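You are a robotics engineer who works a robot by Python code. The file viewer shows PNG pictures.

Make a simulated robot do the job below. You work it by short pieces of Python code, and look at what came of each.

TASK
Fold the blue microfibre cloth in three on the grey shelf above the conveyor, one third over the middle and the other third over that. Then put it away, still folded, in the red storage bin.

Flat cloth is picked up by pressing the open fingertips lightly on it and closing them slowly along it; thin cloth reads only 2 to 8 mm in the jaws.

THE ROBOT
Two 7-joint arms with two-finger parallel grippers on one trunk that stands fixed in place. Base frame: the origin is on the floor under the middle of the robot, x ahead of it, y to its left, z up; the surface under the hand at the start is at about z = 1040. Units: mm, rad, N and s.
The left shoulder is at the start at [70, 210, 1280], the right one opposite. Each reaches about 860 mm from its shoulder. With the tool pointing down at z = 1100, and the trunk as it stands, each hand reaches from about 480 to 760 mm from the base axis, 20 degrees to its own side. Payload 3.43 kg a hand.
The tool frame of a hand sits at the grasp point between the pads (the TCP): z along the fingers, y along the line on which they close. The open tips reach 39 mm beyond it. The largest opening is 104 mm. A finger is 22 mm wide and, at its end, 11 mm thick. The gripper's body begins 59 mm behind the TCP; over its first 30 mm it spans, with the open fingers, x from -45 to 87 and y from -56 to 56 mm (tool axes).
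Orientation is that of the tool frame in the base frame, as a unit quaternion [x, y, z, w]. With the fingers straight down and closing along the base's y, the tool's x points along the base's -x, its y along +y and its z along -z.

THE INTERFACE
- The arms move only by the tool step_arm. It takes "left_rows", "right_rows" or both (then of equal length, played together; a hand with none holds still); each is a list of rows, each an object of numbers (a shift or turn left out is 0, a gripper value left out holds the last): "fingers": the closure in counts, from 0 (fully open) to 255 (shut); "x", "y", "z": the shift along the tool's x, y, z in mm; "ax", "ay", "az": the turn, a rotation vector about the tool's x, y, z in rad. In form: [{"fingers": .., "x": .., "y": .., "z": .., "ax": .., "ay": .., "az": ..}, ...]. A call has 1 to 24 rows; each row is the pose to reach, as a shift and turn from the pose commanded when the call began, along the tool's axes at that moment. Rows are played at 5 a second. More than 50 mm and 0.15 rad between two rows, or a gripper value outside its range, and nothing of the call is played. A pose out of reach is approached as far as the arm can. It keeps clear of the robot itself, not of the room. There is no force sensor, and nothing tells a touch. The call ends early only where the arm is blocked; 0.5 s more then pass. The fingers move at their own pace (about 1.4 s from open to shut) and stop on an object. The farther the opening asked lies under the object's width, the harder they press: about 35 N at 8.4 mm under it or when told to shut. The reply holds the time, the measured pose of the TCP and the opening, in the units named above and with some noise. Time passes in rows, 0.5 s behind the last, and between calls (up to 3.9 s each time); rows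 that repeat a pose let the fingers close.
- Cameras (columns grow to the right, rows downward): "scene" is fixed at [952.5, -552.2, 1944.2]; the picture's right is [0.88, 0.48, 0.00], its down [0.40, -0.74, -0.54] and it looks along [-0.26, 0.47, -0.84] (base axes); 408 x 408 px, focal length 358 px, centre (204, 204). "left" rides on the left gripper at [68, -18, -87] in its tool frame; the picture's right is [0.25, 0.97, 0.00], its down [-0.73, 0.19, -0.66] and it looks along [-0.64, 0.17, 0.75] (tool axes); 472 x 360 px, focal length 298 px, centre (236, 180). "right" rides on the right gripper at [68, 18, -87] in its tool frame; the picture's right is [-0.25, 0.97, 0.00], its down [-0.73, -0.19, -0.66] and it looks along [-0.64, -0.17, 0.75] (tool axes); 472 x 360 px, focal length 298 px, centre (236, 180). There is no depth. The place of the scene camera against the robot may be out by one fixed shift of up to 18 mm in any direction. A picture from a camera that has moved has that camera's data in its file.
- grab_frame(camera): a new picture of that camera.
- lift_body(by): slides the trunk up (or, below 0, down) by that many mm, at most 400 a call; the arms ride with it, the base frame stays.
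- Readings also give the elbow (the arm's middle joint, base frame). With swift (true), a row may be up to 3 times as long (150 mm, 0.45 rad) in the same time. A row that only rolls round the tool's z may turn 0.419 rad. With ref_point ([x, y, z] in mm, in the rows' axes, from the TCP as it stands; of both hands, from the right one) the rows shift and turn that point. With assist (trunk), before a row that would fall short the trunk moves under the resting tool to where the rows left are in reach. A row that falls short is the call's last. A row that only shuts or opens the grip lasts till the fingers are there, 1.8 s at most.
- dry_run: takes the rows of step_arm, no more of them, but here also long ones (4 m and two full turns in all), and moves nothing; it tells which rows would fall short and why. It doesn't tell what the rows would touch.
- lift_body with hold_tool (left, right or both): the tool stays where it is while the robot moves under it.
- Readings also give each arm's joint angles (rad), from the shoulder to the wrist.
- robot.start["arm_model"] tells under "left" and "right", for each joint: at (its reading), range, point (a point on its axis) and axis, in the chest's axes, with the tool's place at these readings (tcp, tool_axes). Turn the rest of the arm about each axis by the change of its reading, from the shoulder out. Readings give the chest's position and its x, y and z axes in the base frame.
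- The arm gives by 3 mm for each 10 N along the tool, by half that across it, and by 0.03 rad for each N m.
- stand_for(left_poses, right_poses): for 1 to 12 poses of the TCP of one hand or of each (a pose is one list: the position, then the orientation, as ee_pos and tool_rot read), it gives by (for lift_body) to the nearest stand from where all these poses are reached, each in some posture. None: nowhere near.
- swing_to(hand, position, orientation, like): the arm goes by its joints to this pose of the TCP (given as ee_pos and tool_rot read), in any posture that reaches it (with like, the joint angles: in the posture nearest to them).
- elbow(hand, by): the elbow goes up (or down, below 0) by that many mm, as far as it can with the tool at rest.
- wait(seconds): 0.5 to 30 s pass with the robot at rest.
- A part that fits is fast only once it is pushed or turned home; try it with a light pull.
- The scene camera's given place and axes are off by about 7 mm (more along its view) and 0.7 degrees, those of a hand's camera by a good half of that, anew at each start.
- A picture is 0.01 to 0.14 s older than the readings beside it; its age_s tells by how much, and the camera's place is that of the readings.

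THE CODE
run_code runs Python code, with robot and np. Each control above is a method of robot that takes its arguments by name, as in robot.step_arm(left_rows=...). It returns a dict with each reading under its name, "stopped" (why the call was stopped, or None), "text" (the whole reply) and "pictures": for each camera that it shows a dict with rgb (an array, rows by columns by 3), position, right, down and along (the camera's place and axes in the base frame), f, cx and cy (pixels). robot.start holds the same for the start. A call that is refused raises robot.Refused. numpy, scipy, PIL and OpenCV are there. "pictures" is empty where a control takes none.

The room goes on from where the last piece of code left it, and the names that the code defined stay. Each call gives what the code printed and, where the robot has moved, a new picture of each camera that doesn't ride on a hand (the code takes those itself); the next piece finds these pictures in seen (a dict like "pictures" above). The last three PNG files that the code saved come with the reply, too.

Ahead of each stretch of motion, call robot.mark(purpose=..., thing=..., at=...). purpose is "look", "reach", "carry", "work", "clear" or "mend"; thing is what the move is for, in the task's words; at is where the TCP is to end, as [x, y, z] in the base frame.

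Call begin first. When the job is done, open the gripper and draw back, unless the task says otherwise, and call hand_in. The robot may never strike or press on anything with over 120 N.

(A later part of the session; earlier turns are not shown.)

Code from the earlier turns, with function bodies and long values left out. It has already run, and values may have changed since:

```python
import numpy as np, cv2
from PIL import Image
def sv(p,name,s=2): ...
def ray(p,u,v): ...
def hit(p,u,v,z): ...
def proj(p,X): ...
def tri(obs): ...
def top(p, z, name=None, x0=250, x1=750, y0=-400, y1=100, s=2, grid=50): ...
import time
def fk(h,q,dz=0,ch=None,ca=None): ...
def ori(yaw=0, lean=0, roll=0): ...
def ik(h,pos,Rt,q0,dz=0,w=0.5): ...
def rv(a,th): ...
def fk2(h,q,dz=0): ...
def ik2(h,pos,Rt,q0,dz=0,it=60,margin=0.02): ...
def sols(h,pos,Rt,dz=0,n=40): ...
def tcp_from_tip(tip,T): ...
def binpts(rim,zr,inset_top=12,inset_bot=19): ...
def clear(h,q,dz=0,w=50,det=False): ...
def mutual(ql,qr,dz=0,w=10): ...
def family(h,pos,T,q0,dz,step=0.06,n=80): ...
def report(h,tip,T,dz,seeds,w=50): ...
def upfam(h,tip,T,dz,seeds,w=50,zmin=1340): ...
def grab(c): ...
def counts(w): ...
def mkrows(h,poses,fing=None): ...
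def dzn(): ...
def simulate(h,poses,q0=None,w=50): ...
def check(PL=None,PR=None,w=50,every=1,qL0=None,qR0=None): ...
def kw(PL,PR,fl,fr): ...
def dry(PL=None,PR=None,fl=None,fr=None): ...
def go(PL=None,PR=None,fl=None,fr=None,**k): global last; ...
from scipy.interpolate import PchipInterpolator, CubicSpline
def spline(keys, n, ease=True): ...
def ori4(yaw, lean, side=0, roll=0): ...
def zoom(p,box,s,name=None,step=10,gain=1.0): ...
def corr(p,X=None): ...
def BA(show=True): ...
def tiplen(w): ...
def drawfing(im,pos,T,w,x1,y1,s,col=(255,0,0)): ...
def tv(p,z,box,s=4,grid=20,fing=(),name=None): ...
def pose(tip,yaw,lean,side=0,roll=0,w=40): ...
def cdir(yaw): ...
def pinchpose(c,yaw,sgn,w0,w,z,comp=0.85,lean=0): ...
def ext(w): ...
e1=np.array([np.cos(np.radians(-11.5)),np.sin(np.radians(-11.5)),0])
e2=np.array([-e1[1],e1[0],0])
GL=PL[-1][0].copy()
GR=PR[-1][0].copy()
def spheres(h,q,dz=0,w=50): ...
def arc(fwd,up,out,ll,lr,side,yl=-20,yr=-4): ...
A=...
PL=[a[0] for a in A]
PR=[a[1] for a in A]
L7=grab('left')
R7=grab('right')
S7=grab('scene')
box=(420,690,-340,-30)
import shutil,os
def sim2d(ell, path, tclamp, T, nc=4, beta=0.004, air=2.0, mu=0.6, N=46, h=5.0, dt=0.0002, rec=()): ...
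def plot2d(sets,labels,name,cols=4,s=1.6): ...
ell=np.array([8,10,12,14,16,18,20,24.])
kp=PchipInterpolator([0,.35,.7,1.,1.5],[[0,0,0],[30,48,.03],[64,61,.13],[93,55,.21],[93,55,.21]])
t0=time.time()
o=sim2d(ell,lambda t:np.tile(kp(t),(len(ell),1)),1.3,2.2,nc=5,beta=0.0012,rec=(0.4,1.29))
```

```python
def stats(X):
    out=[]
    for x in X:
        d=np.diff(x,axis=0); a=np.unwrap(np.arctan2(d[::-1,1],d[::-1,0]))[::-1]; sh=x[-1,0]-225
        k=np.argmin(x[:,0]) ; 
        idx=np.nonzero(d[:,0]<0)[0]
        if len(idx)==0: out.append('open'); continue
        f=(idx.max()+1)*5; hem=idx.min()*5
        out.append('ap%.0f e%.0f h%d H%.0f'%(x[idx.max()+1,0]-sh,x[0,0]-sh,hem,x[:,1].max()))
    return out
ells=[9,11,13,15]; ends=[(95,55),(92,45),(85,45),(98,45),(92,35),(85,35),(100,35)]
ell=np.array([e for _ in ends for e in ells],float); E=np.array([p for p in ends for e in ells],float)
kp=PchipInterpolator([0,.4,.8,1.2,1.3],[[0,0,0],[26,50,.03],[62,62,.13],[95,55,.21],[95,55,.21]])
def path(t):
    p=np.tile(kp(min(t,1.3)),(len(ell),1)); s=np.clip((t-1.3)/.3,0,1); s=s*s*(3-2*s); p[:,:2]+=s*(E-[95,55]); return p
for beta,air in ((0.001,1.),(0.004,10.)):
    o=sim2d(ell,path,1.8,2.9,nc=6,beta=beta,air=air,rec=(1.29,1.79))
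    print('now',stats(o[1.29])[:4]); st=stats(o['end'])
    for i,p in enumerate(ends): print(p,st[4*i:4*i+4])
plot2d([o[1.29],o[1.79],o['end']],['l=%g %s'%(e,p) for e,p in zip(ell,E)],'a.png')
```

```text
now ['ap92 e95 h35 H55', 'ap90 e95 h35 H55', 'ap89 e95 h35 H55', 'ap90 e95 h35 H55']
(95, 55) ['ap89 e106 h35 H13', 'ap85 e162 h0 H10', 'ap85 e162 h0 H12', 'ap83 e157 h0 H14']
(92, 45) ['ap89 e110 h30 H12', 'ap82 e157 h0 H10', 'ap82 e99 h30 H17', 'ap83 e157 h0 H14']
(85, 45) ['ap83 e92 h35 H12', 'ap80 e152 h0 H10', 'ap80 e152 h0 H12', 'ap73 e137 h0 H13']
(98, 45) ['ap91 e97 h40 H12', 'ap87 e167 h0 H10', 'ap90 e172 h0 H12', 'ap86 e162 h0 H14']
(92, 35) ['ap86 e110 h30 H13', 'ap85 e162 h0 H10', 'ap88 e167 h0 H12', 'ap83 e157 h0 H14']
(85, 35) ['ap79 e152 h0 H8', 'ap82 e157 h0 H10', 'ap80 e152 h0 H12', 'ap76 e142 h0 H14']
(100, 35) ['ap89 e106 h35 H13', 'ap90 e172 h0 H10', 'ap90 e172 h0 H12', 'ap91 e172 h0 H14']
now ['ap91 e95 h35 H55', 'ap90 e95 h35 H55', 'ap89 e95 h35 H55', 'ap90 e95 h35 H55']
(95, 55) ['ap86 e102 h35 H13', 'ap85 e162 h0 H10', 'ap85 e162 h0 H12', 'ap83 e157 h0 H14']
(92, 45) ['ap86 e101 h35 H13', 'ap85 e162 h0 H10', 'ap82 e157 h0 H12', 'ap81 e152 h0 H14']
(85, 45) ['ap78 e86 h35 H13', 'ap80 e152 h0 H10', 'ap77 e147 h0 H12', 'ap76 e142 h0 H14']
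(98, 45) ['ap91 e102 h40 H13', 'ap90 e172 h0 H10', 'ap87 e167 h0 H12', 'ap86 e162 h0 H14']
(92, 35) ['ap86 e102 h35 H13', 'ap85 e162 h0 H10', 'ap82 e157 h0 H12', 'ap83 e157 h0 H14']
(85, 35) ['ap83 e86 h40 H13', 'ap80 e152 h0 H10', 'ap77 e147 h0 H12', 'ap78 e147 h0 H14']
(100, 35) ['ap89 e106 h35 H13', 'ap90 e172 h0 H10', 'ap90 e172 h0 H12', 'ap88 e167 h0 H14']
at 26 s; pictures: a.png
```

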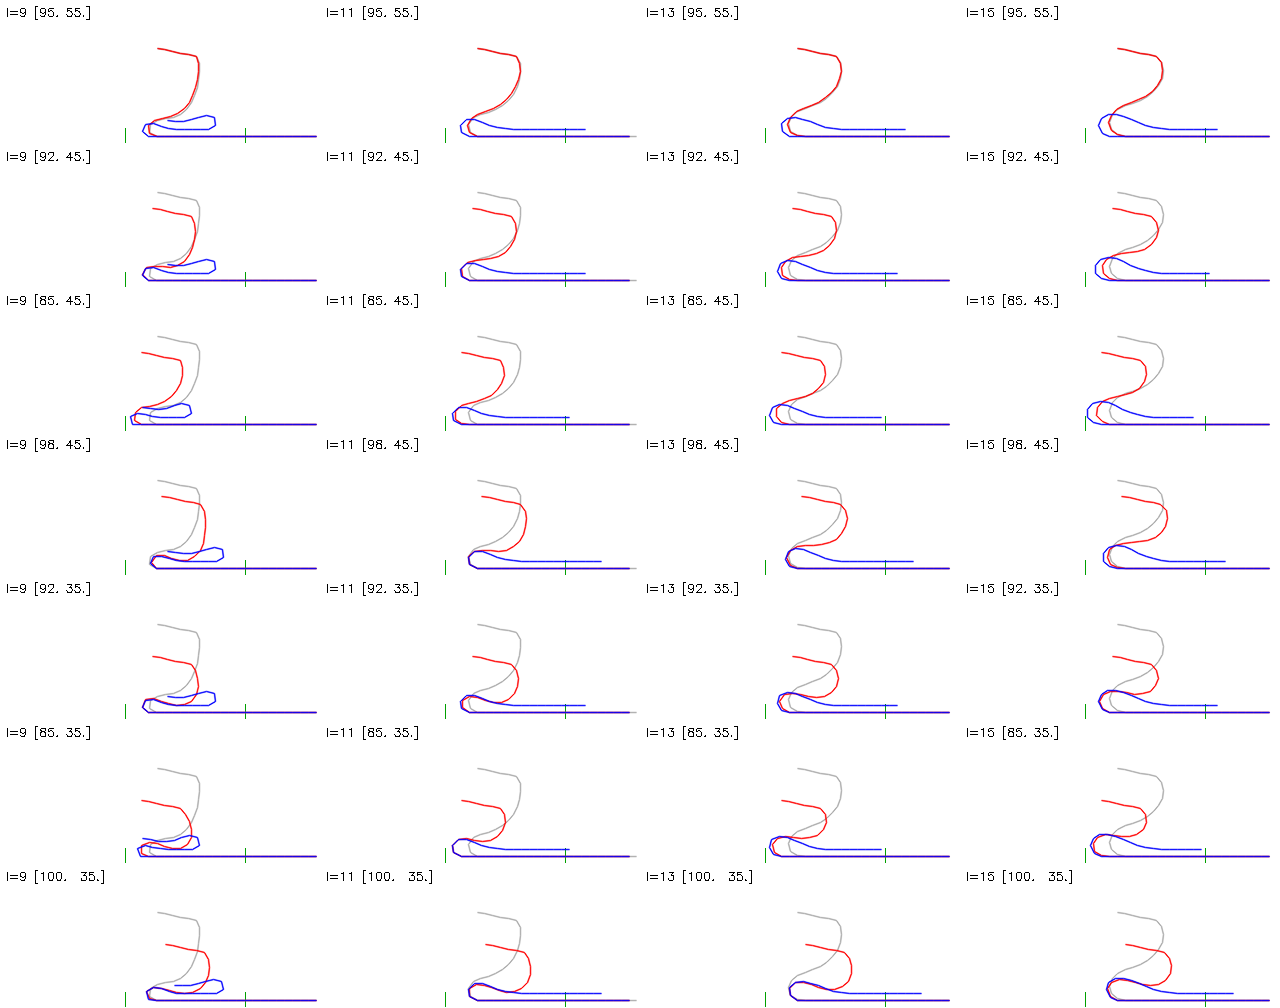

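```python
def arc2(fwd,up,out,L,R,w=4):
    return pose(GL+e1*fwd+e2*out+[0,0,up],*L,w=w),pose(GR+e1*fwd-e2*out+[0,0,up],*R,w=w)
def lerp_arc(a,b,n):
    out=[]
    for i in range(1,n+1):
        s=i/n; s=0.5*s+0.5*(1-np.cos(np.pi*s))/2
        out.append(arc2(*[np.array(x,float)*(1-s)+np.array(y,float)*s for x,y in zip(a,b)]))
    return [o[0] for o in out],[o[1] for o in out]
cur=(98,55,2,(-20,-9,14.5),(-4,-15,-8.7))
for tgt in [(90,38,2,(-5,-14,20),(-22,-24,-22)),(90,38,2,(-10,-18,22),(-20,-26,-22)),(90,38,2,(-2,-18,22),(-24,-26,-25))]:
    PL,PR=lerp_arc(cur,tgt,6); print(tgt); check(PL,PR,w=4,every=3); dry(PL,PR)
```

```text
(90, 38, 2, (-5, -14, 20), (-22, -24, -22))
 0 l e0 [ 1.63 -0.28 -2.09  0.78 -1.12  0.71  2.4 ] elbz 1438 r42 g79 s92 | r e0 [ 1.73  0.63 -2.12  1.42 -1.18  0.53  2.44] elbz 1469 r49 g265 s92 |  mut 57
 3 l e0 [ 1.57 -0.21 -1.99  0.82 -1.12  0.65  2.5 ] elbz 1423 r33 g57 s80 | r e0 [ 1.66  0.71 -2.07  1.36 -1.12  0.64  2.48] elbz 1445 r40 g287 s79 |  mut 85
 5 l e0 [ 1.54 -0.16 -1.93  0.86 -1.12  0.6   2.56] elbz 1415 r31 g45 s75 | r e0 [ 1.61  0.76 -2.03  1.35 -1.07  0.68  2.51] elbz 1433 r46 g298 s72 |  mut 100
every row is in reach
(90, 38, 2, (-10, -18, 22), (-20, -26, -22))
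 0 l e0 [ 1.62 -0.3  -2.12  0.75 -1.12  0.75  2.38] elbz 1437 r39 g79 s92 | r e0 [ 1.73  0.62 -2.13  1.41 -1.18  0.53  2.43] elbz 1469 r48 g265 s92 |  mut 56
 3 l e0 [ 1.57 -0.3  -2.16  0.65 -1.1   0.89  2.4 ] elbz 1419 r17 g59 s79 | r e0 [ 1.66  0.68 -2.09  1.31 -1.14  0.68  2.43] elbz 1445 r32 g287 s79 |  mut 84
 5 l e0 [ 1.55 -0.3  -2.18  0.61 -1.08  0.95  2.41] elbz 1410 r8 g48 s73 | r e0 [ 1.61  0.71 -2.07  1.27 -1.11  0.75  2.43] elbz 1433 r35 g298 s72 |  mut 99
every row is in reach
(90, 38, 2, (-2, -18, 22), (-24, -26, -25))
 0 l e0 [ 1.62 -0.29 -2.1   0.76 -1.12  0.73  2.4 ] elbz 1437 r40 g78 s92 | r e0 [ 1.73  0.63 -2.12  1.42 -1.18  0.53  2.44] elbz 1468 r48 g265 s92 |  mut 58
 3 l e0 [ 1.56 -0.23 -2.02  0.74 -1.13  0.74  2.48] elbz 1418 r22 g52 s79 | r e0 [ 1.64  0.72 -2.06  1.34 -1.1   0.68  2.47] elbz 1441 r39 g292 s78 |  mut 93
 5 l e0 [ 1.53 -0.19 -1.96  0.75 -1.13  0.71  2.53] elbz 1408 r18 g37 s73 | r e0 [ 1.59  0.78 -2.02  1.32 -1.05  0.73  2.49] elbz 1426 r50 g306 s70 |  mut 112
every row is in reach
at 26 s; pictures: scene
```

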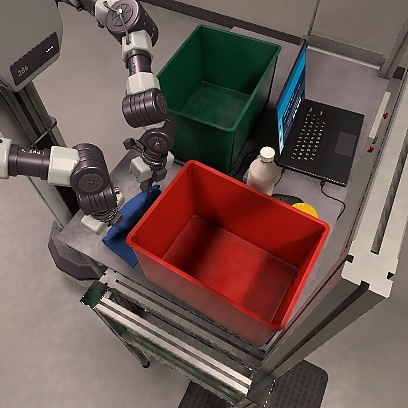

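```python
tgt=(90,40,2,(8,-19,15),(-32,-29,-17))
PL,PR=lerp_arc(cur,tgt,8); check(PL,PR,w=4,every=4); dry(PL,PR)
q=simulate('left',PL)[-1][0]
if clear('left',q,dzn(),4)>20:
    robot.mark(purpose="work",thing="blue microfibre cloth, fold near third",at=PR[-1][0].round(0).tolist())
    r=go(PL,PR); cur=tgt
    L8=grab('left');R8=grab('right');S8=grab('scene')
    sv(L8,'a.png');sv(R8,'b.png');zoom(S8,(50,140,190,280),7,'c.png',gain=1.3);
```

```text
0 l e0 [ 1.63 -0.3  -2.1   0.76 -1.13  0.72  2.41] elbz 1439 r42 g81 s93 | r e0 [ 1.74  0.62 -2.13  1.42 -1.19  0.52  2.45] elbz 1470 r49 g263 s93 |  mut 54
 4 l e0 [ 1.57 -0.26 -2.01  0.72 -1.18  0.7   2.58] elbz 1422 r31 g65 s83 | r e0 [ 1.66  0.68 -2.07  1.32 -1.17  0.66  2.56] elbz 1446 r34 g286 s82 |  mut 79
 7 l e0 [ 1.53 -0.22 -1.92  0.74 -1.21  0.63  2.7 ] elbz 1412 r27 g51 s77 | r e0 [ 1.6   0.74 -2.01  1.3  -1.13  0.71  2.65] elbz 1429 r40 g294 s75 |  mut 100
every row is in reach
stopped: None clock 28.1 chest z 1434.3
left pos [526.7, -108.9, 1106.4] err [ 2.  -2.8  0.3] rot err [0.005 0.001 0.008] w 4.1 q [1.532, -0.187, -1.869, 0.794, -1.216, 0.583, 2.709] elb [415.0, 112.6, 1412.7]
right pos [498.9, -260.6, 1106.2] err [1.1 2.5 2. ] rot err [-0.008  0.007 -0.007] w 4.1 q [1.613, 0.759, -2.016, 1.354, -1.101, 0.7, 2.684] elb [345.5, -434.2, 1433.1]
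at 28 s; pictures: scene, a.png, b.png, c.png
```

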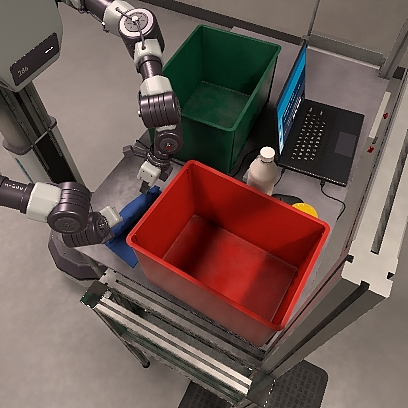

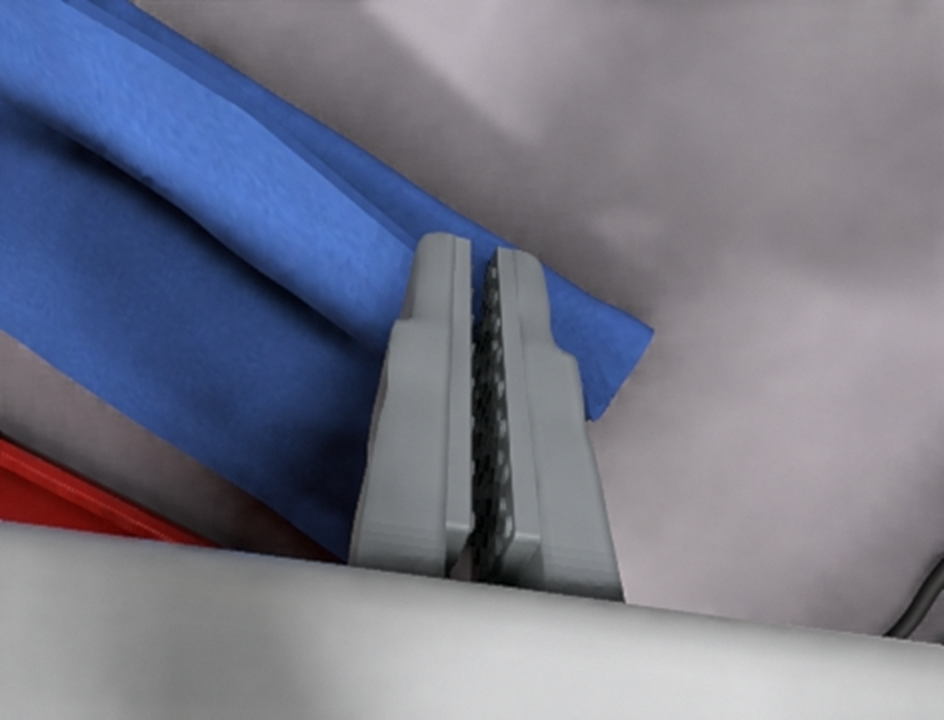

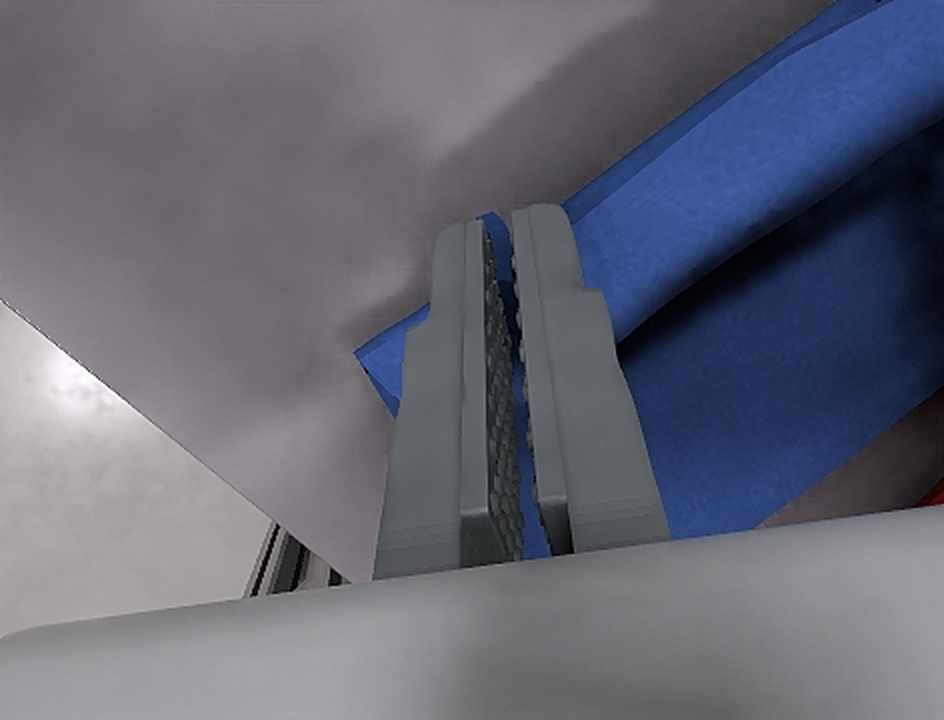

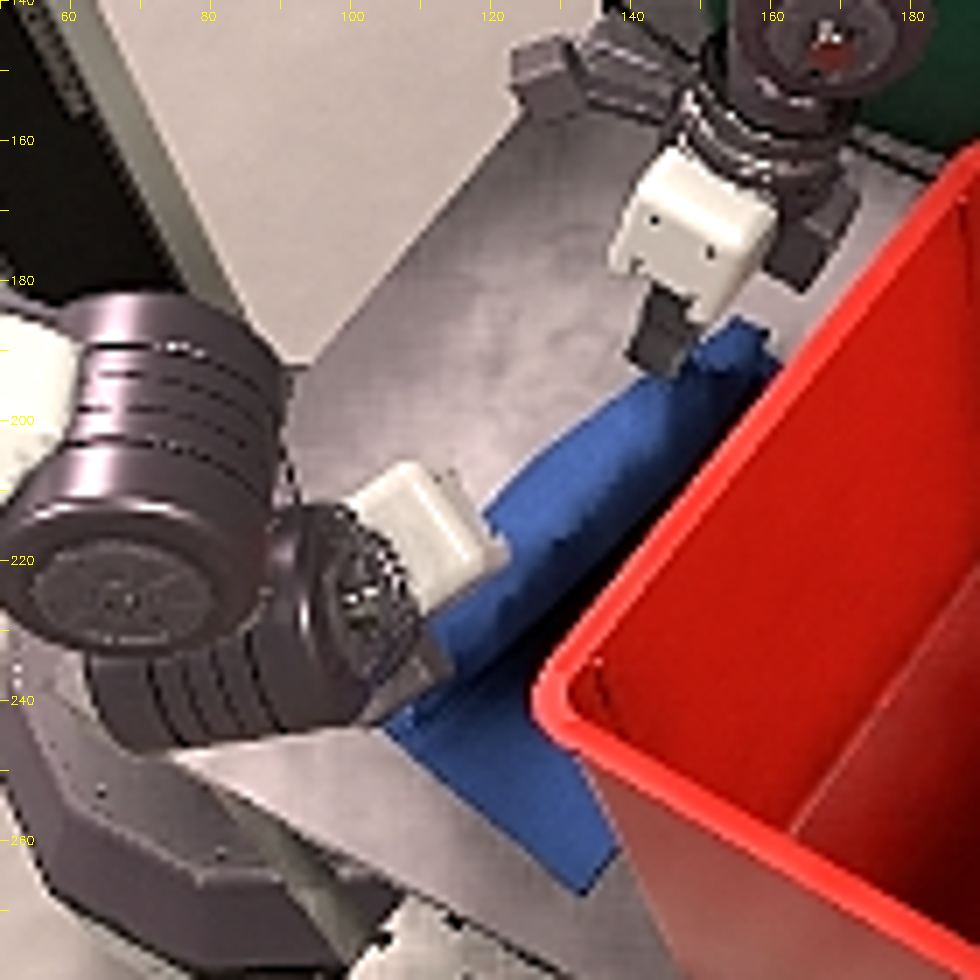

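```python
O=np.array([409.,-163.,0])  # near edge origin such that far edge is at 225
def cl(X): X=np.array(X); return np.array([(X-O)@e1,(X-O)@e2,X[2]]).round(0).tolist()
print('C',cl([609,-316,1046]))
print('left fold end',tri([(corr(L8),327.5,165.5),(corr(S8),155.5,185.3)]))
for nm,p,pts in (('L7',L7,[(0,65),(100,84),(200,100),(335,121)]),('R7',R7,[(172,115),(300,96),(471,74)]),('L8',L8,[(70,2),(150,62),(220,102),(280,140),(327,165)]),('R8',R8,[(177,177),(212,152),(284,101),(350,49),(417,0)])):
    print(nm,p['position'].round(0),[cl(hit(corr(p),u,v,1053)) for u,v in pts])
print('far L8',[cl(hit(corr(L8),u,v,1046)) for u,v in [(0,165),(70,211),(130,250)]],'R8',[cl(hit(corr(R8),u,v,1046)) for u,v in [(378,264),(430,225),(471,194)]])
def curve(p,pts,n=60):
    pts=np.array(pts,float); s=np.linspace(0,len(pts)-1,n); return np.stack([np.interp(s,np.arange(len(pts)),pts[:,k]) for k in (0,1)],1)
def match(p1,c1,p2,c2):
    out=[]; c2=curve(p2,c2,200)
    for u,v in c1:
        best=min(((tri([(corr(p1),u,v),(corr(p2),a,b)])) for a,b in c2),key=lambda t:t[1][0]); out.append(cl(best[0])+[round(best[1][0],1)])
    return out
print('edge',match(L8,[(60,22),(100,45),(150,80),(200,122)],S8,[(119,214),(125,206),(132,201),(141,195)]))
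print('top loop',match(L8,[(40,73),(80,96),(130,136),(180,171)],R8,[(310,171),(350,135),(400,106),(440,78),(471,58)]))
print('tips',cl(GL+e1*90),cl(GR+e1*90))
```

```text
C [226.0, -110.0, 1046.0]
left fold end (array([ 519.26894601,  -65.85510143, 1057.34835729]), [np.float64(1.2850895046418274), np.float64(1.285089504641896)])
L7 [ 485.  -86. 1221.] [[105.0, -101.0, 1053.0], [106.0, -28.0, 1053.0], [105.0, 38.0, 1053.0], [104.0, 119.0, 1053.0]]
R7 [ 460. -252. 1223.] [[104.0, -111.0, 1053.0], [103.0, -37.0, 1053.0], [104.0, 65.0, 1053.0]]
L8 [ 488. -103. 1211.] [[97.0, -48.0, 1053.0], [98.0, 5.0, 1053.0], [94.0, 48.0, 1053.0], [93.0, 88.0, 1053.0], [89.0, 117.0, 1053.0]]
R8 [ 474. -263. 1214.] [[100.0, -109.0, 1053.0], [100.0, -86.0, 1053.0], [98.0, -38.0, 1053.0], [95.0, 9.0, 1053.0], [93.0, 57.0, 1053.0]]
far L8 [[222.0, -62.0, 1046.0], [222.0, -3.0, 1046.0], [221.0, 48.0, 1046.0]] R8 [[223.0, -36.0, 1046.0], [222.0, 8.0, 1046.0], [222.0, 44.0, 1046.0]]
edge [[97.0, -19.0, 1094.0, np.float64(0.0)], [95.0, 1.0, 1095.0, np.float64(0.0)], [96.0, 24.0, 1092.0, np.float64(0.1)], [99.0, 51.0, 1090.0, np.float64(0.0)]]
top loop [[125.0, -26.0, 1086.0, np.float64(0.0)], [131.0, -14.0, 1071.0, np.float64(0.0)], [130.0, 22.0, 1078.0, np.float64(0.0)], [132.0, 53.0, 1074.0, np.float64(0.2)]]
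tips [96.0, 68.0, 1043.0] [98.0, -68.0, 1043.0]
at 28 s; pictures: none, as the robot has not moved
```

```python
ells=[11,13,15,17]; ends=[(96,50,.42),(84,50,.42),(76,50,.42),(68,50,.42),(76,38,.5),(68,38,.5),(60,38,.5)]
ell=np.array([e for _ in ends for e in ells],float); E=np.array([p for p in ends for e in ells],float)
kp=PchipInterpolator([0,.5,1.0,1.4,1.7,1.8],[[0,0,0],[22,52,.03],[58,68,.13],[97,60,.21],[96,50,.42],[96,50,.42]])
def path(t):
    p=np.tile(kp(min(t,1.8)),(len(ell),1)); s=np.clip((t-1.8)/.4,0,1); s=s*s*(3-2*s); p+=s*(E-[96,50,.42]); return p
o=sim2d(ell,path,2.4,3.4,nc=7,beta=0.003,air=5.,mu=1.5,rec=(1.79,2.39))
print('now',stats(o[1.79])[:4],[ (x[np.argmax(x[:16,0])].round(0).tolist(),round(x[-1,0])) for x in o[1.79][:4]]); st=stats(o['end']); s0=stats(o[2.39])
for i,p in enumerate(ends): print(p,s0[4*i+1],st[4*i:4*i+4])
plot2d([o[1.79],o[2.39],o['end']],['l=%g %s'%(e,p) for e,p in zip(ell,E)],'a.png')
```

```text
now ['ap90 e96 h35 H50', 'ap90 e96 h40 H50', 'ap90 e96 h40 H50', 'ap90 e96 h40 H50'] [([125.0, 33.0], 225), ([126.0, 28.0], 225), ([126.0, 29.0], 225), ([127.0, 29.0], 225)]
(96, 50, 0.42) ap90 e96 h40 H50 ['ap90 e172 h0 H10', 'ap87 e167 h0 H12', 'ap88 e167 h0 H14', 'ap84 e157 h0 H16']
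(84, 50, 0.42) ap83 e84 h35 H50 ['ap80 e152 h0 H10', 'ap77 e147 h0 H12', 'ap76 e142 h0 H14', 'ap74 e137 h0 H16']
(76, 50, 0.42) ap79 e76 h35 H50 ['ap75 e142 h0 H10', 'ap72 e137 h0 H12', 'ap68 e127 h0 H14', 'open']
(68, 50, 0.42) ap76 e68 h35 H50 ['ap70 e132 h0 H10', 'ap65 e122 h0 H12', 'ap58 e107 h0 H14', 'open']
(76, 38, 0.5) ap75 e76 h35 H38 ['ap75 e142 h0 H10', 'ap72 e137 h0 H12', 'ap71 e132 h0 H14', 'ap59 e107 h0 H16']
(68, 38, 0.5) ap71 e68 h35 H38 ['ap67 e127 h0 H10', 'ap65 e122 h0 H12', 'ap63 e117 h0 H14', 'open']
(60, 38, 0.5) ap66 e60 h35 H38 ['ap62 e117 h0 H10', 'ap57 e107 h0 H12', 'open', 'open']
at 28 s; pictures: a.png
```

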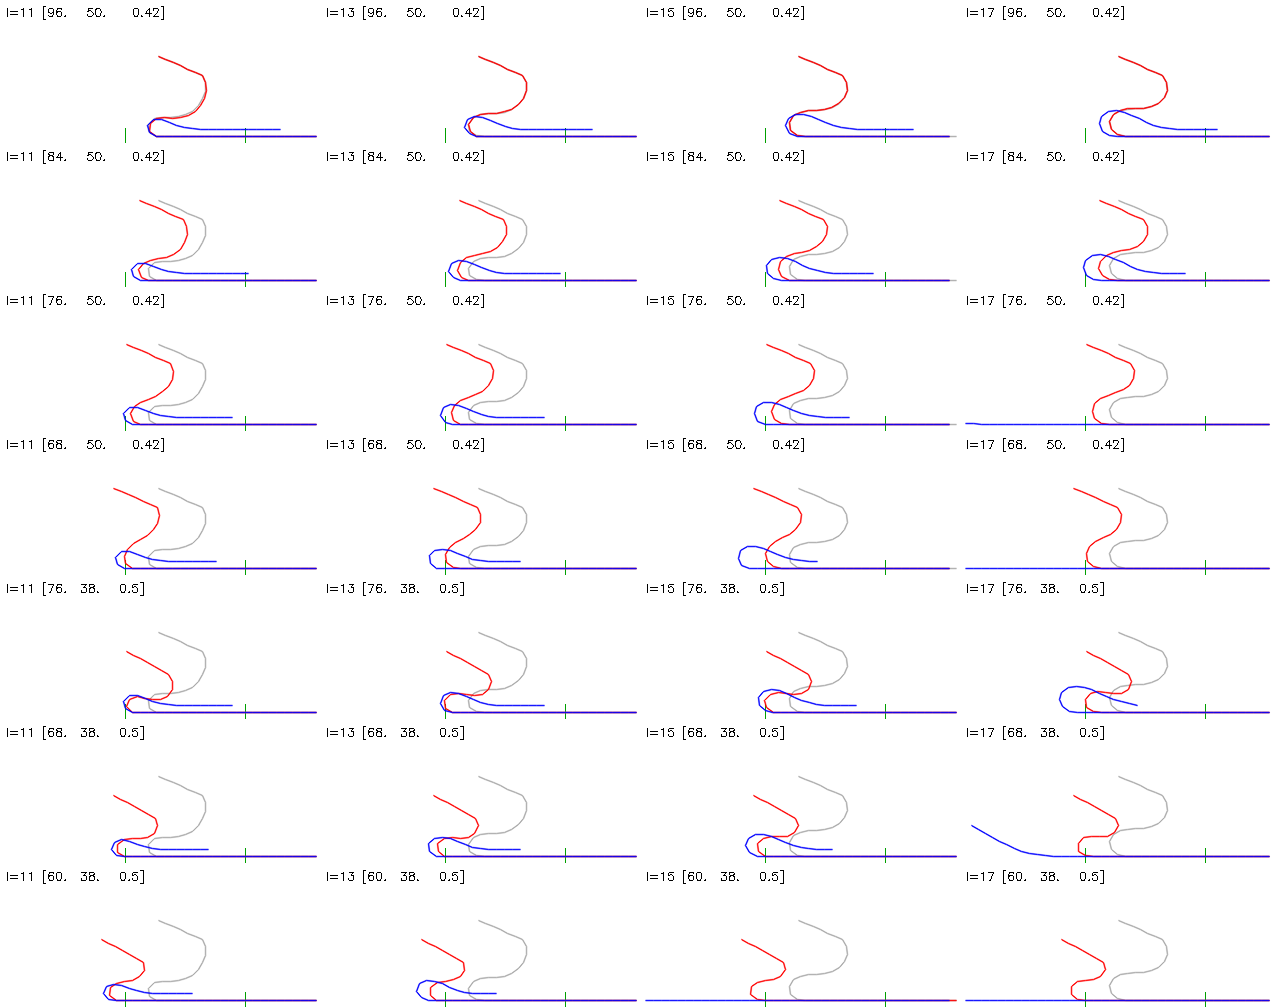

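```python
def arc3(fl_,fr_,up,out,L,R,w=4):
    return pose(GL+e1*fl_+e2*out+[0,0,up],*L,w=w),pose(GR+e1*fr_-e2*out+[0,0,up],*R,w=w)
def lerp3(a,b,n,fn=None):
    out=[]
    for i in range(1,n+1):
        s=i/n; s=0.5*s+0.5*(1-np.cos(np.pi*s))/2
        out.append((fn or arc3)(*[np.array(x,float)*(1-s)+np.array(y,float)*s for x,y in zip(a,b)]))
    return [o[0] for o in out],[o[1] for o in out]
cur=(90,90,40,2,(8,-19,15),(-32,-29,-17)); tgt=(71,63,31,2,(8,-24,13),(-32,-33,-15))
PL,PR=lerp3(cur,tgt,5); check(PL,PR,w=4,every=4); dry(PL,PR)
q=simulate('left',PL)[-1][0]
if clear('left',q,dzn(),4)>20:
    robot.mark(purpose="work",thing="blue microfibre cloth, fold near third",at=PR[-1][0].round(0).tolist())
    r=go(PL,PR); cur=tgt
    L9=grab('left');R9=grab('right');S9=grab('scene')
    sv(L9,'a.png');sv(R9,'b.png');zoom(S9,(50,140,190,280),7,'c.png',gain=1.3);
```

```text
0 l e0 [ 1.53 -0.23 -1.93  0.72 -1.22  0.65  2.68] elbz 1410 r26 g51 s76 | r e0 [ 1.61  0.74 -2.04  1.31 -1.11  0.72  2.66] elbz 1431 r42 g293 s73 |  mut 99
 4 l e0 [ 1.52 -0.28 -2.03  0.64 -1.23  0.8   2.66] elbz 1403 r21 g52 s68 | r e0 [ 1.58  0.74 -2.04  1.34 -1.13  0.74  2.67] elbz 1425 r49 g290 s65 |  mut 96
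every row is in reach
stopped: None clock 29.7 chest z 1434.4
left pos [510.4, -105.2, 1095.8] err [ 2.2 -2.2 -0.7] rot err [0.013 0.003 0.009] w 4.1 q [1.513, -0.244, -1.957, 0.696, -1.253, 0.724, 2.653] elb [407.0, 96.5, 1406.0]
right pos [474.5, -254.3, 1094.1] err [ 1.3  3.4 -0.4] rot err [-0.006 -0.002 -0.007] w 4.1 q [1.581, 0.759, -2.014, 1.384, -1.126, 0.71, 2.693] elb [345.4, -433.4, 1423.5]
at 30 s; pictures: scene, a.png, b.png, c.png
```

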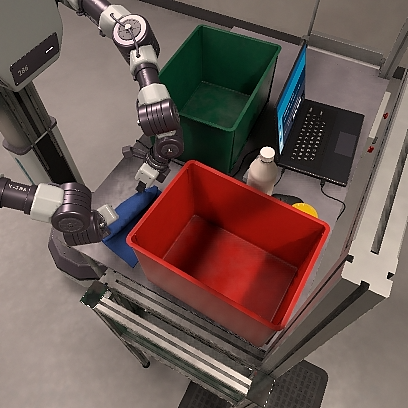

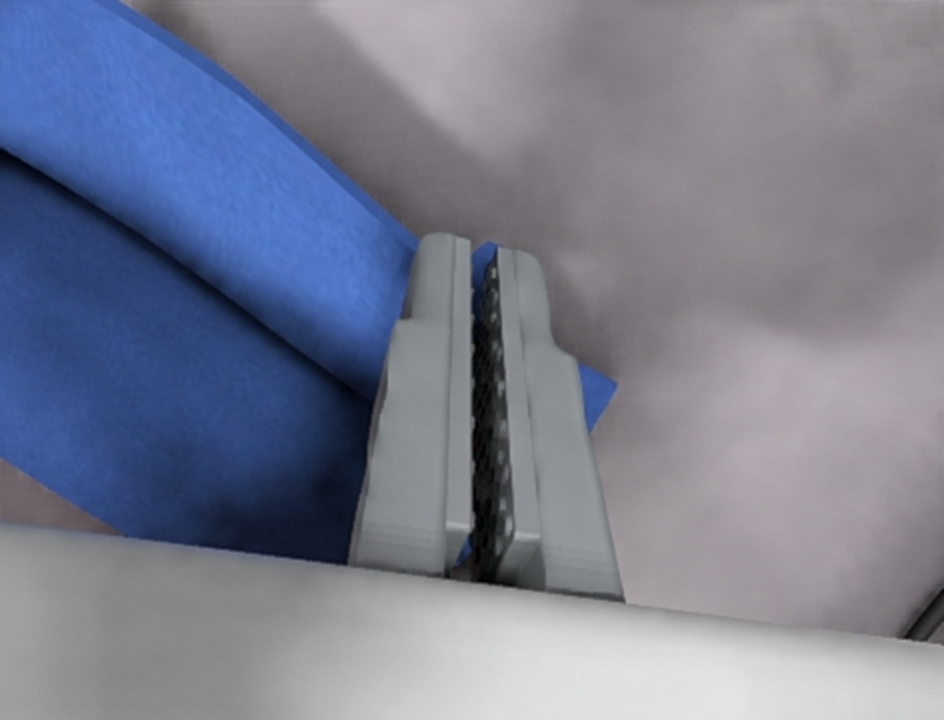

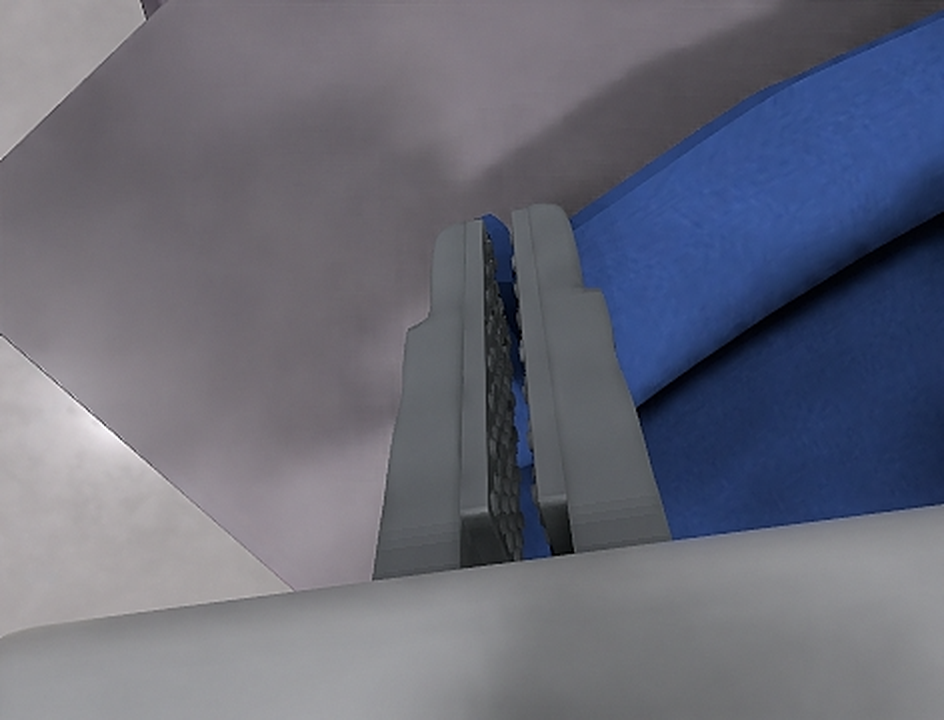

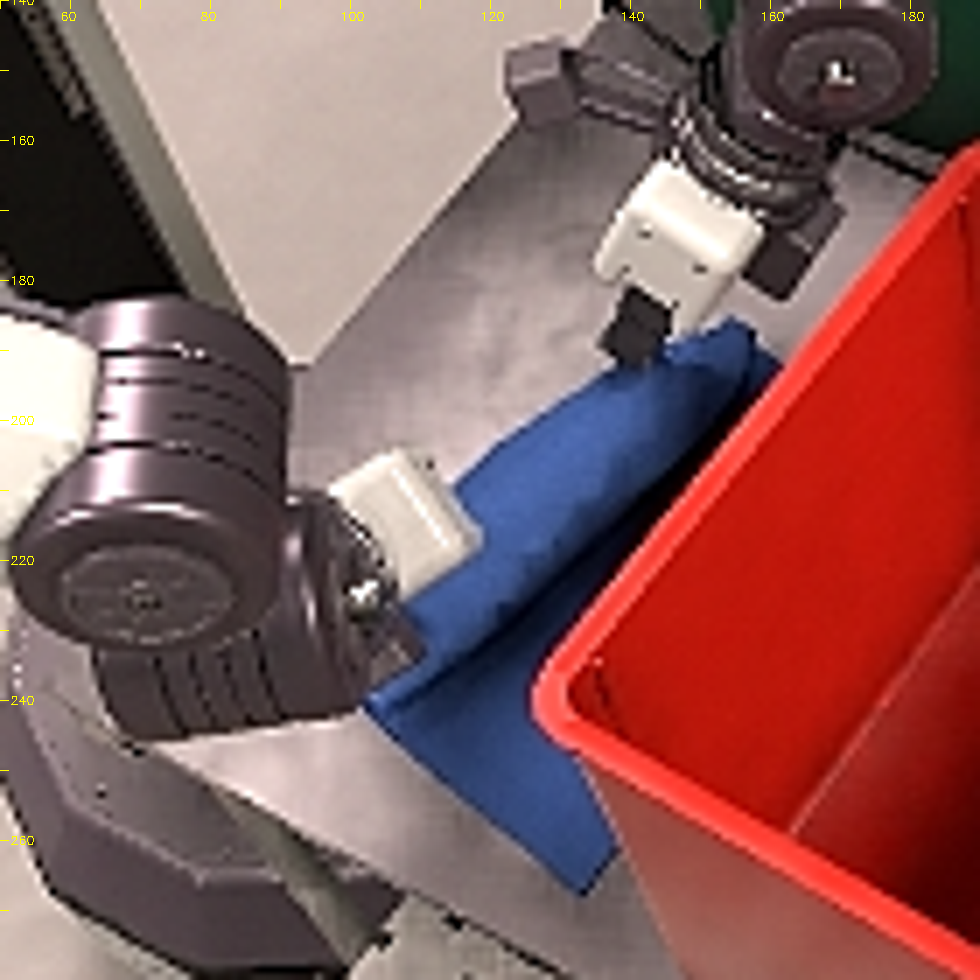

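```python
X,e=tri([(corr(L9),308.5,191.5),(corr(S9),154.5,185.3)]); print('left fold end',cl(X),e)
for nm,p,u,v in (('S7',S7,102,240),('S8',S8,104.5,244),('S9',S9,102,240.5)): print(nm,'right end',cl(hit(corr(p),u,v,1055)))
print('L9 corner',cl(hit(corr(L9),62,2,1053)))
print('edge',match(L9,[(80,19),(110,42),(150,76),(200,122)],R9,[(290,115),(330,84),(380,50),(420,32),(471,12)]))
print('top loop',match(L9,[(10,80),(50,105),(100,140),(150,177)],R9,[(319,203),(360,173),(410,140),(471,107)]))
Image.fromarray(np.hstack([zoom(s,(90,170,170,260),5,gain=1.4) for s in (S7,S8,S9)])).save('a.png')
```

```text
left fold end [86.0, 116.0, 1056.0] [np.float64(0.9673149933872862), np.float64(0.9673149933873972)]
S7 right end [102.0, -109.0, 1055.0]
S8 right end [117.0, -112.0, 1055.0]
S9 right end [103.0, -110.0, 1055.0]
L9 corner [75.0, -44.0, 1053.0]
edge [[73.0, -8.0, 1089.0, np.float64(0.0)], [74.0, 4.0, 1085.0, np.float64(0.0)], [77.0, 24.0, 1082.0, np.float64(0.0)], [82.0, 50.0, 1073.0, np.float64(0.9)]]
top loop [[109.0, -23.0, 1093.0, np.float64(0.0)], [113.0, -10.0, 1083.0, np.float64(0.0)], [118.0, 13.0, 1073.0, np.float64(0.0)], [125.0, 41.0, 1062.0, np.float64(0.4)]]
at 30 s; pictures: a.png
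```

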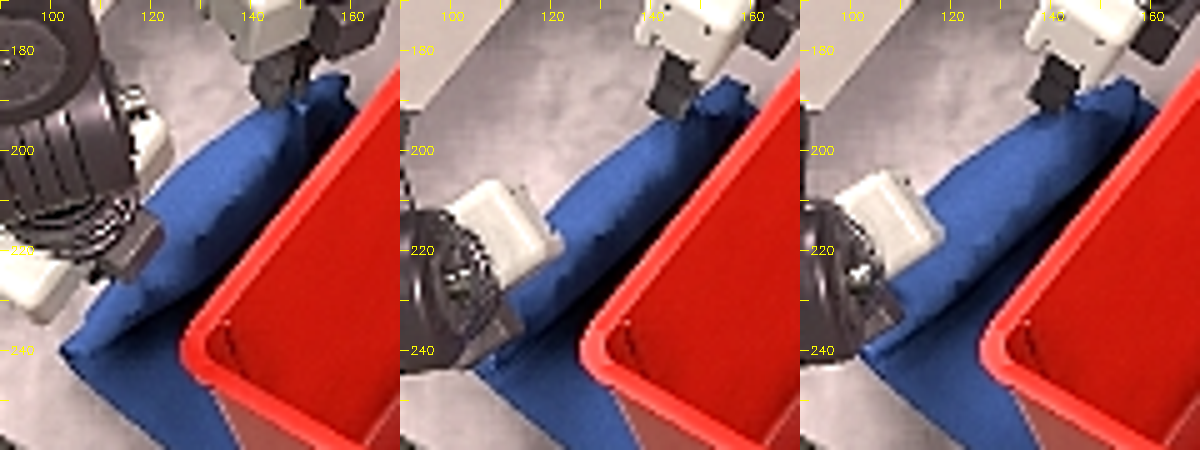

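```python
def avg(c,n=6):
    ps=[grab(c) for i in range(n)]; p=dict(ps[0]); p['rgb']=np.mean([q['rgb'] for q in ps],0).round().astype(np.uint8); return p
L9=avg('left');R9=avg('right');S9=avg('scene')
zoom(L9,(0,0,240,180),5,'a.png',gain=1.4);zoom(R9,(232,0,472,240),5,'b.png',gain=1.8);zoom(S9,(90,170,175,275),11,'c.png',gain=1.7);
```

```text
at 30 s; pictures: a.png, b.png, c.png
```

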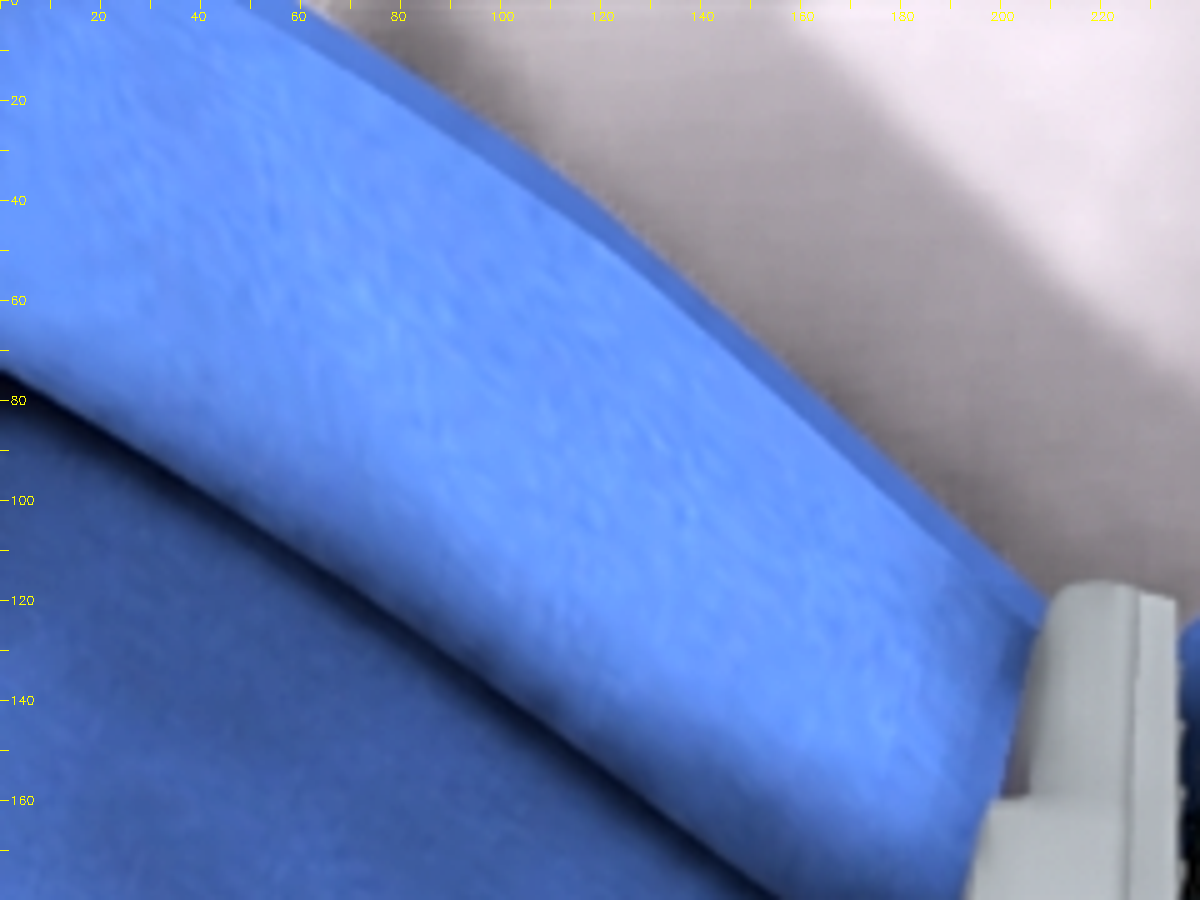

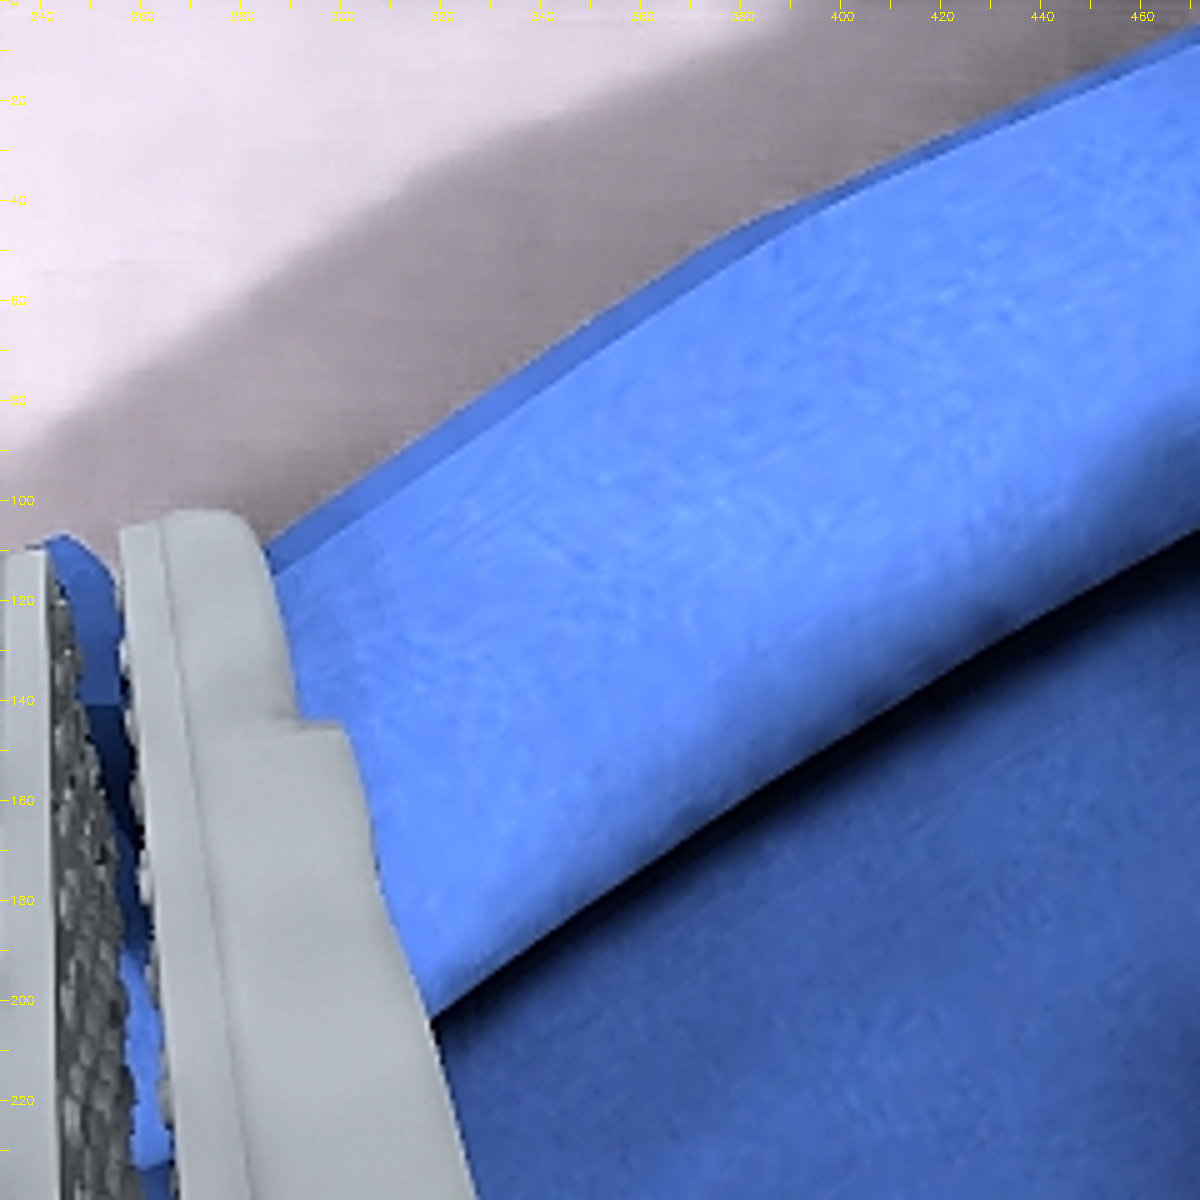

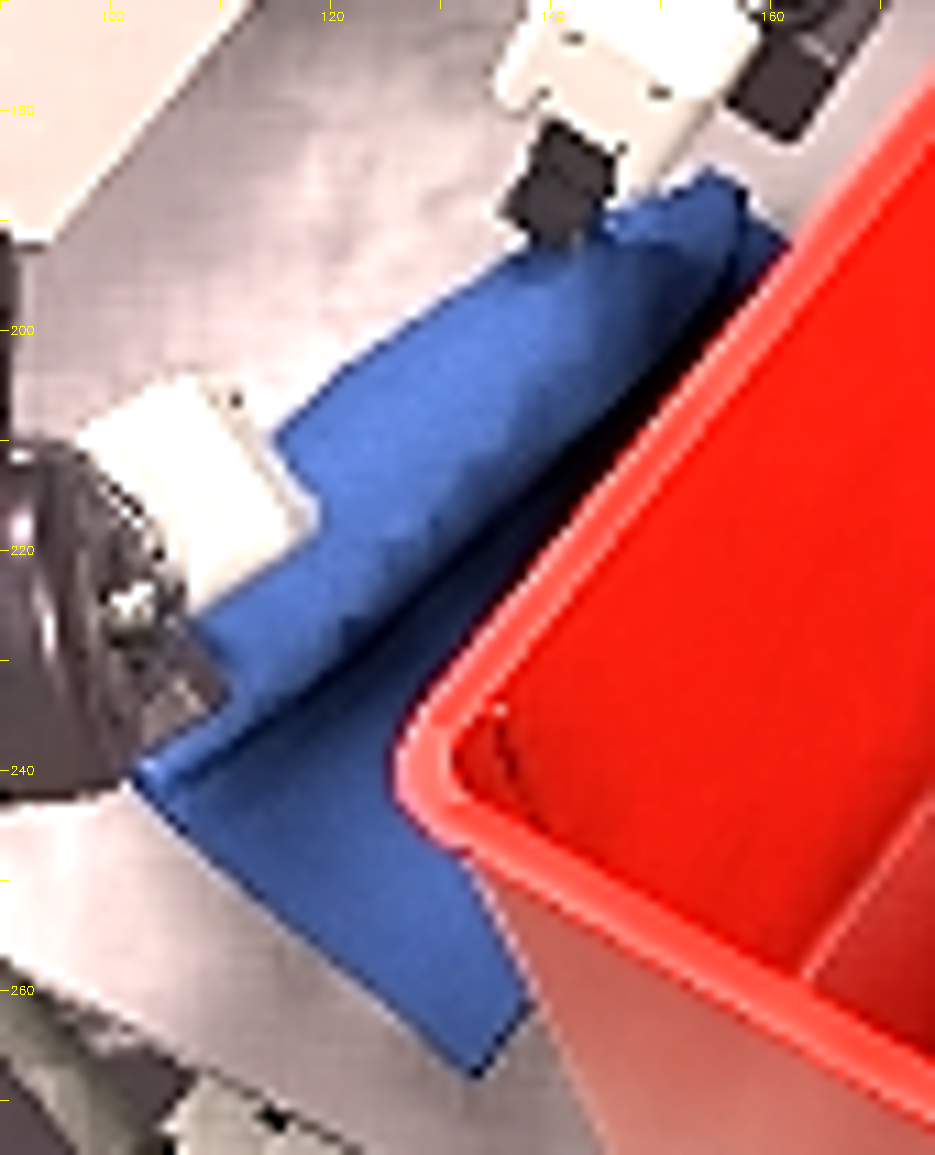

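```python
def sim2c(ell,law,path,tclamp,T,beta=0.003,air=3.0,mu=0.8,N=16,h=15.0,dt=3e-4,rec=(),fr=None,th0=2.6,soft=None):
    B=len(ell); g=9810.; x=np.zeros((B,N,2)); x[:,:,0]=np.arange(N)*h; v=np.zeros_like(x); kb=(g*ell**3/h**3)[:,None]; ks=1.0e6; out={}
    I,J=np.nonzero(np.abs(np.arange(N)[:,None]-(np.arange(N-1)[None]+.5))>1); pl=np.zeros((B,N-2)); fr=np.full(B,9.) if fr is None else fr
    ms=np.ones(N); 
    for it in range(int(T/dt)):
        t=it*dt; d=x[:,1:]-x[:,:-1]; l=np.sqrt((d*d).sum(2)); u=d/l[...,None]; n=np.stack([-u[...,1],u[...,0]],-1); dv=v[:,1:]-v[:,:-1]
        Tn=ks*(l-h)+300*(dv*u).sum(2)
        th=np.arctan2(u[:,:-1,0]*u[:,1:,1]-u[:,:-1,1]*u[:,1:,0],(u[:,:-1]*u[:,1:]).sum(2)); om=(dv*n).sum(2)/l
        pl=np.clip(pl,th-fr[:,None],th+fr[:,None])
        M=kb*(np.where(law[:,None]==0,th-pl,np.where(law[:,None]==1,np.sin(th),2*np.sin(th/2)))+beta*(om[:,1:]-om[:,:-1])); Q=np.zeros((B,N-1)); Q[:,1:]+=M; Q[:,:-1]-=M
        fs=Tn[...,None]*u+Q[...,None]*n; f=-air*v; f[:,:-1]+=fs; f[:,1:]-=fs; f[...,1]-=g
        pen=np.maximum(0,-x[...,1]); Nn=np.maximum(0,3e5*pen-600*v[...,1]*(pen>0)); f[...,1]+=Nn; f[...,0]-=np.clip(2500*v[...,0],-mu*Nn,mu*Nn)
        if it%20==0:
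            dd=x[:,I]-(x[:,J]+x[:,J+1])/2; b_,k=np.nonzero((dd*dd).sum(2)<260); pairs=(b_,I[k],J[k])
        b,i,j=pairs
        if len(b):
            s=np.clip(((x[b,i]-x[b,j])*u[b,j]).sum(1)/l[b,j],0,1)[:,None]; dd=x[b,i]-x[b,j]*(1-s)-x[b,j+1]*s; ll=np.sqrt((dd*dd).sum(1)); c=ll<th0
            if c.any():
                b,i,j,dd,ll,s=b[c],i[c],j[c],dd[c],ll[c],s[c]; nn=dd/ll[:,None]; rv_=v[b,i]-v[b,j]*(1-s)-v[b,j+1]*s; vn=(rv_*nn).sum(1); Fn=np.maximum(0,3e5*(th0-ll)-300*vn); vt=rv_-vn[:,None]*nn; sp=np.sqrt((vt*vt).sum(1))+1e-9
                F=Fn[:,None]*nn-(np.minimum(600*sp,.6*Fn)/sp)[:,None]*vt; np.add.at(f,(b,i),F); np.add.at(f,(b,j),-F*(1-s)); np.add.at(f,(b,j+1),-F*s)
        f[:,0]=(f[:,0]+[0,g/2])*2
        v+=f*dt
        if t<tclamp:
            p=path(t+dt); tgt=p[:,None,:2]+np.arange(2)[None,:,None]*h*np.stack([np.cos(p[:,2]),-np.sin(p[:,2])],-1)[:,None]
            v[:,:2]=(tgt-x[:,:2])/dt
        x+=v*dt
        for r_ in rec:
            if abs(t-r_)<dt/2: out[r_]=x.copy()
    out['end']=x.copy(); return out
def plot2d(sets,labels,name,cols=4,s=1.6):
    B=len(labels); W,H=int(200*s),int(90*s); im=np.full((H*((B+cols-1)//cols),W*cols,3),255,np.uint8)
    for b in range(B):
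        ox,oy=(b%cols)*W+5,(b//cols+1)*H-8
        for xx in (75,150): cv2.line(im,(int(ox+xx*s),oy+6),(int(ox+xx*s),oy-8),(0,160,0),1)
        for X,c in zip(sets,[(190,190,190),(0,170,0),(255,0,0),(0,0,255)][-len(sets):]):
            Xb=X[b][X[b][:,0]<199]; cv2.polylines(im,[np.stack([ox+Xb[:,0]*s,oy-Xb[:,1]*s],1).astype(np.int32)],False,c,1,cv2.LINE_AA)
        cv2.putText(im,labels[b],(ox,oy-H+24),0,.4,(0,0,0),1)
    Image.fromarray(im).save(name)
cs=[(e,lw,fr) for lw,fr in ((0,9),(2,9),(1,9),(0,1.2),(0,.7)) for e in (8,11,14,17)]
ell=np.array([c[0] for c in cs],float); law=np.array([c[1] for c in cs]); fr=np.array([c[2] for c in cs],float)
kp=PchipInterpolator([0,.5,.7,1.1,1.5,1.8,2.2,2.5,2.9,3.3],[[0,0,0],[34,52,.03],[34,52,.03],[64,66,.13],[98,60,.21],[98,60,.21],[96,50,.42],[96,50,.42],[73,41,.5],[73,41,.5]])
o=sim2c(ell,law,lambda t:np.tile(kp(min(t,3.3)),(len(ell),1)),3.3,4.3,fr=fr,rec=(1.79,2.49,3.29))
plot2d([o[1.79],o[2.49],o[3.29],o['end']],['l=%g law%d fr%g'%c for c in cs],'a.png')
```

```text
at 30 s; pictures: a.png
```

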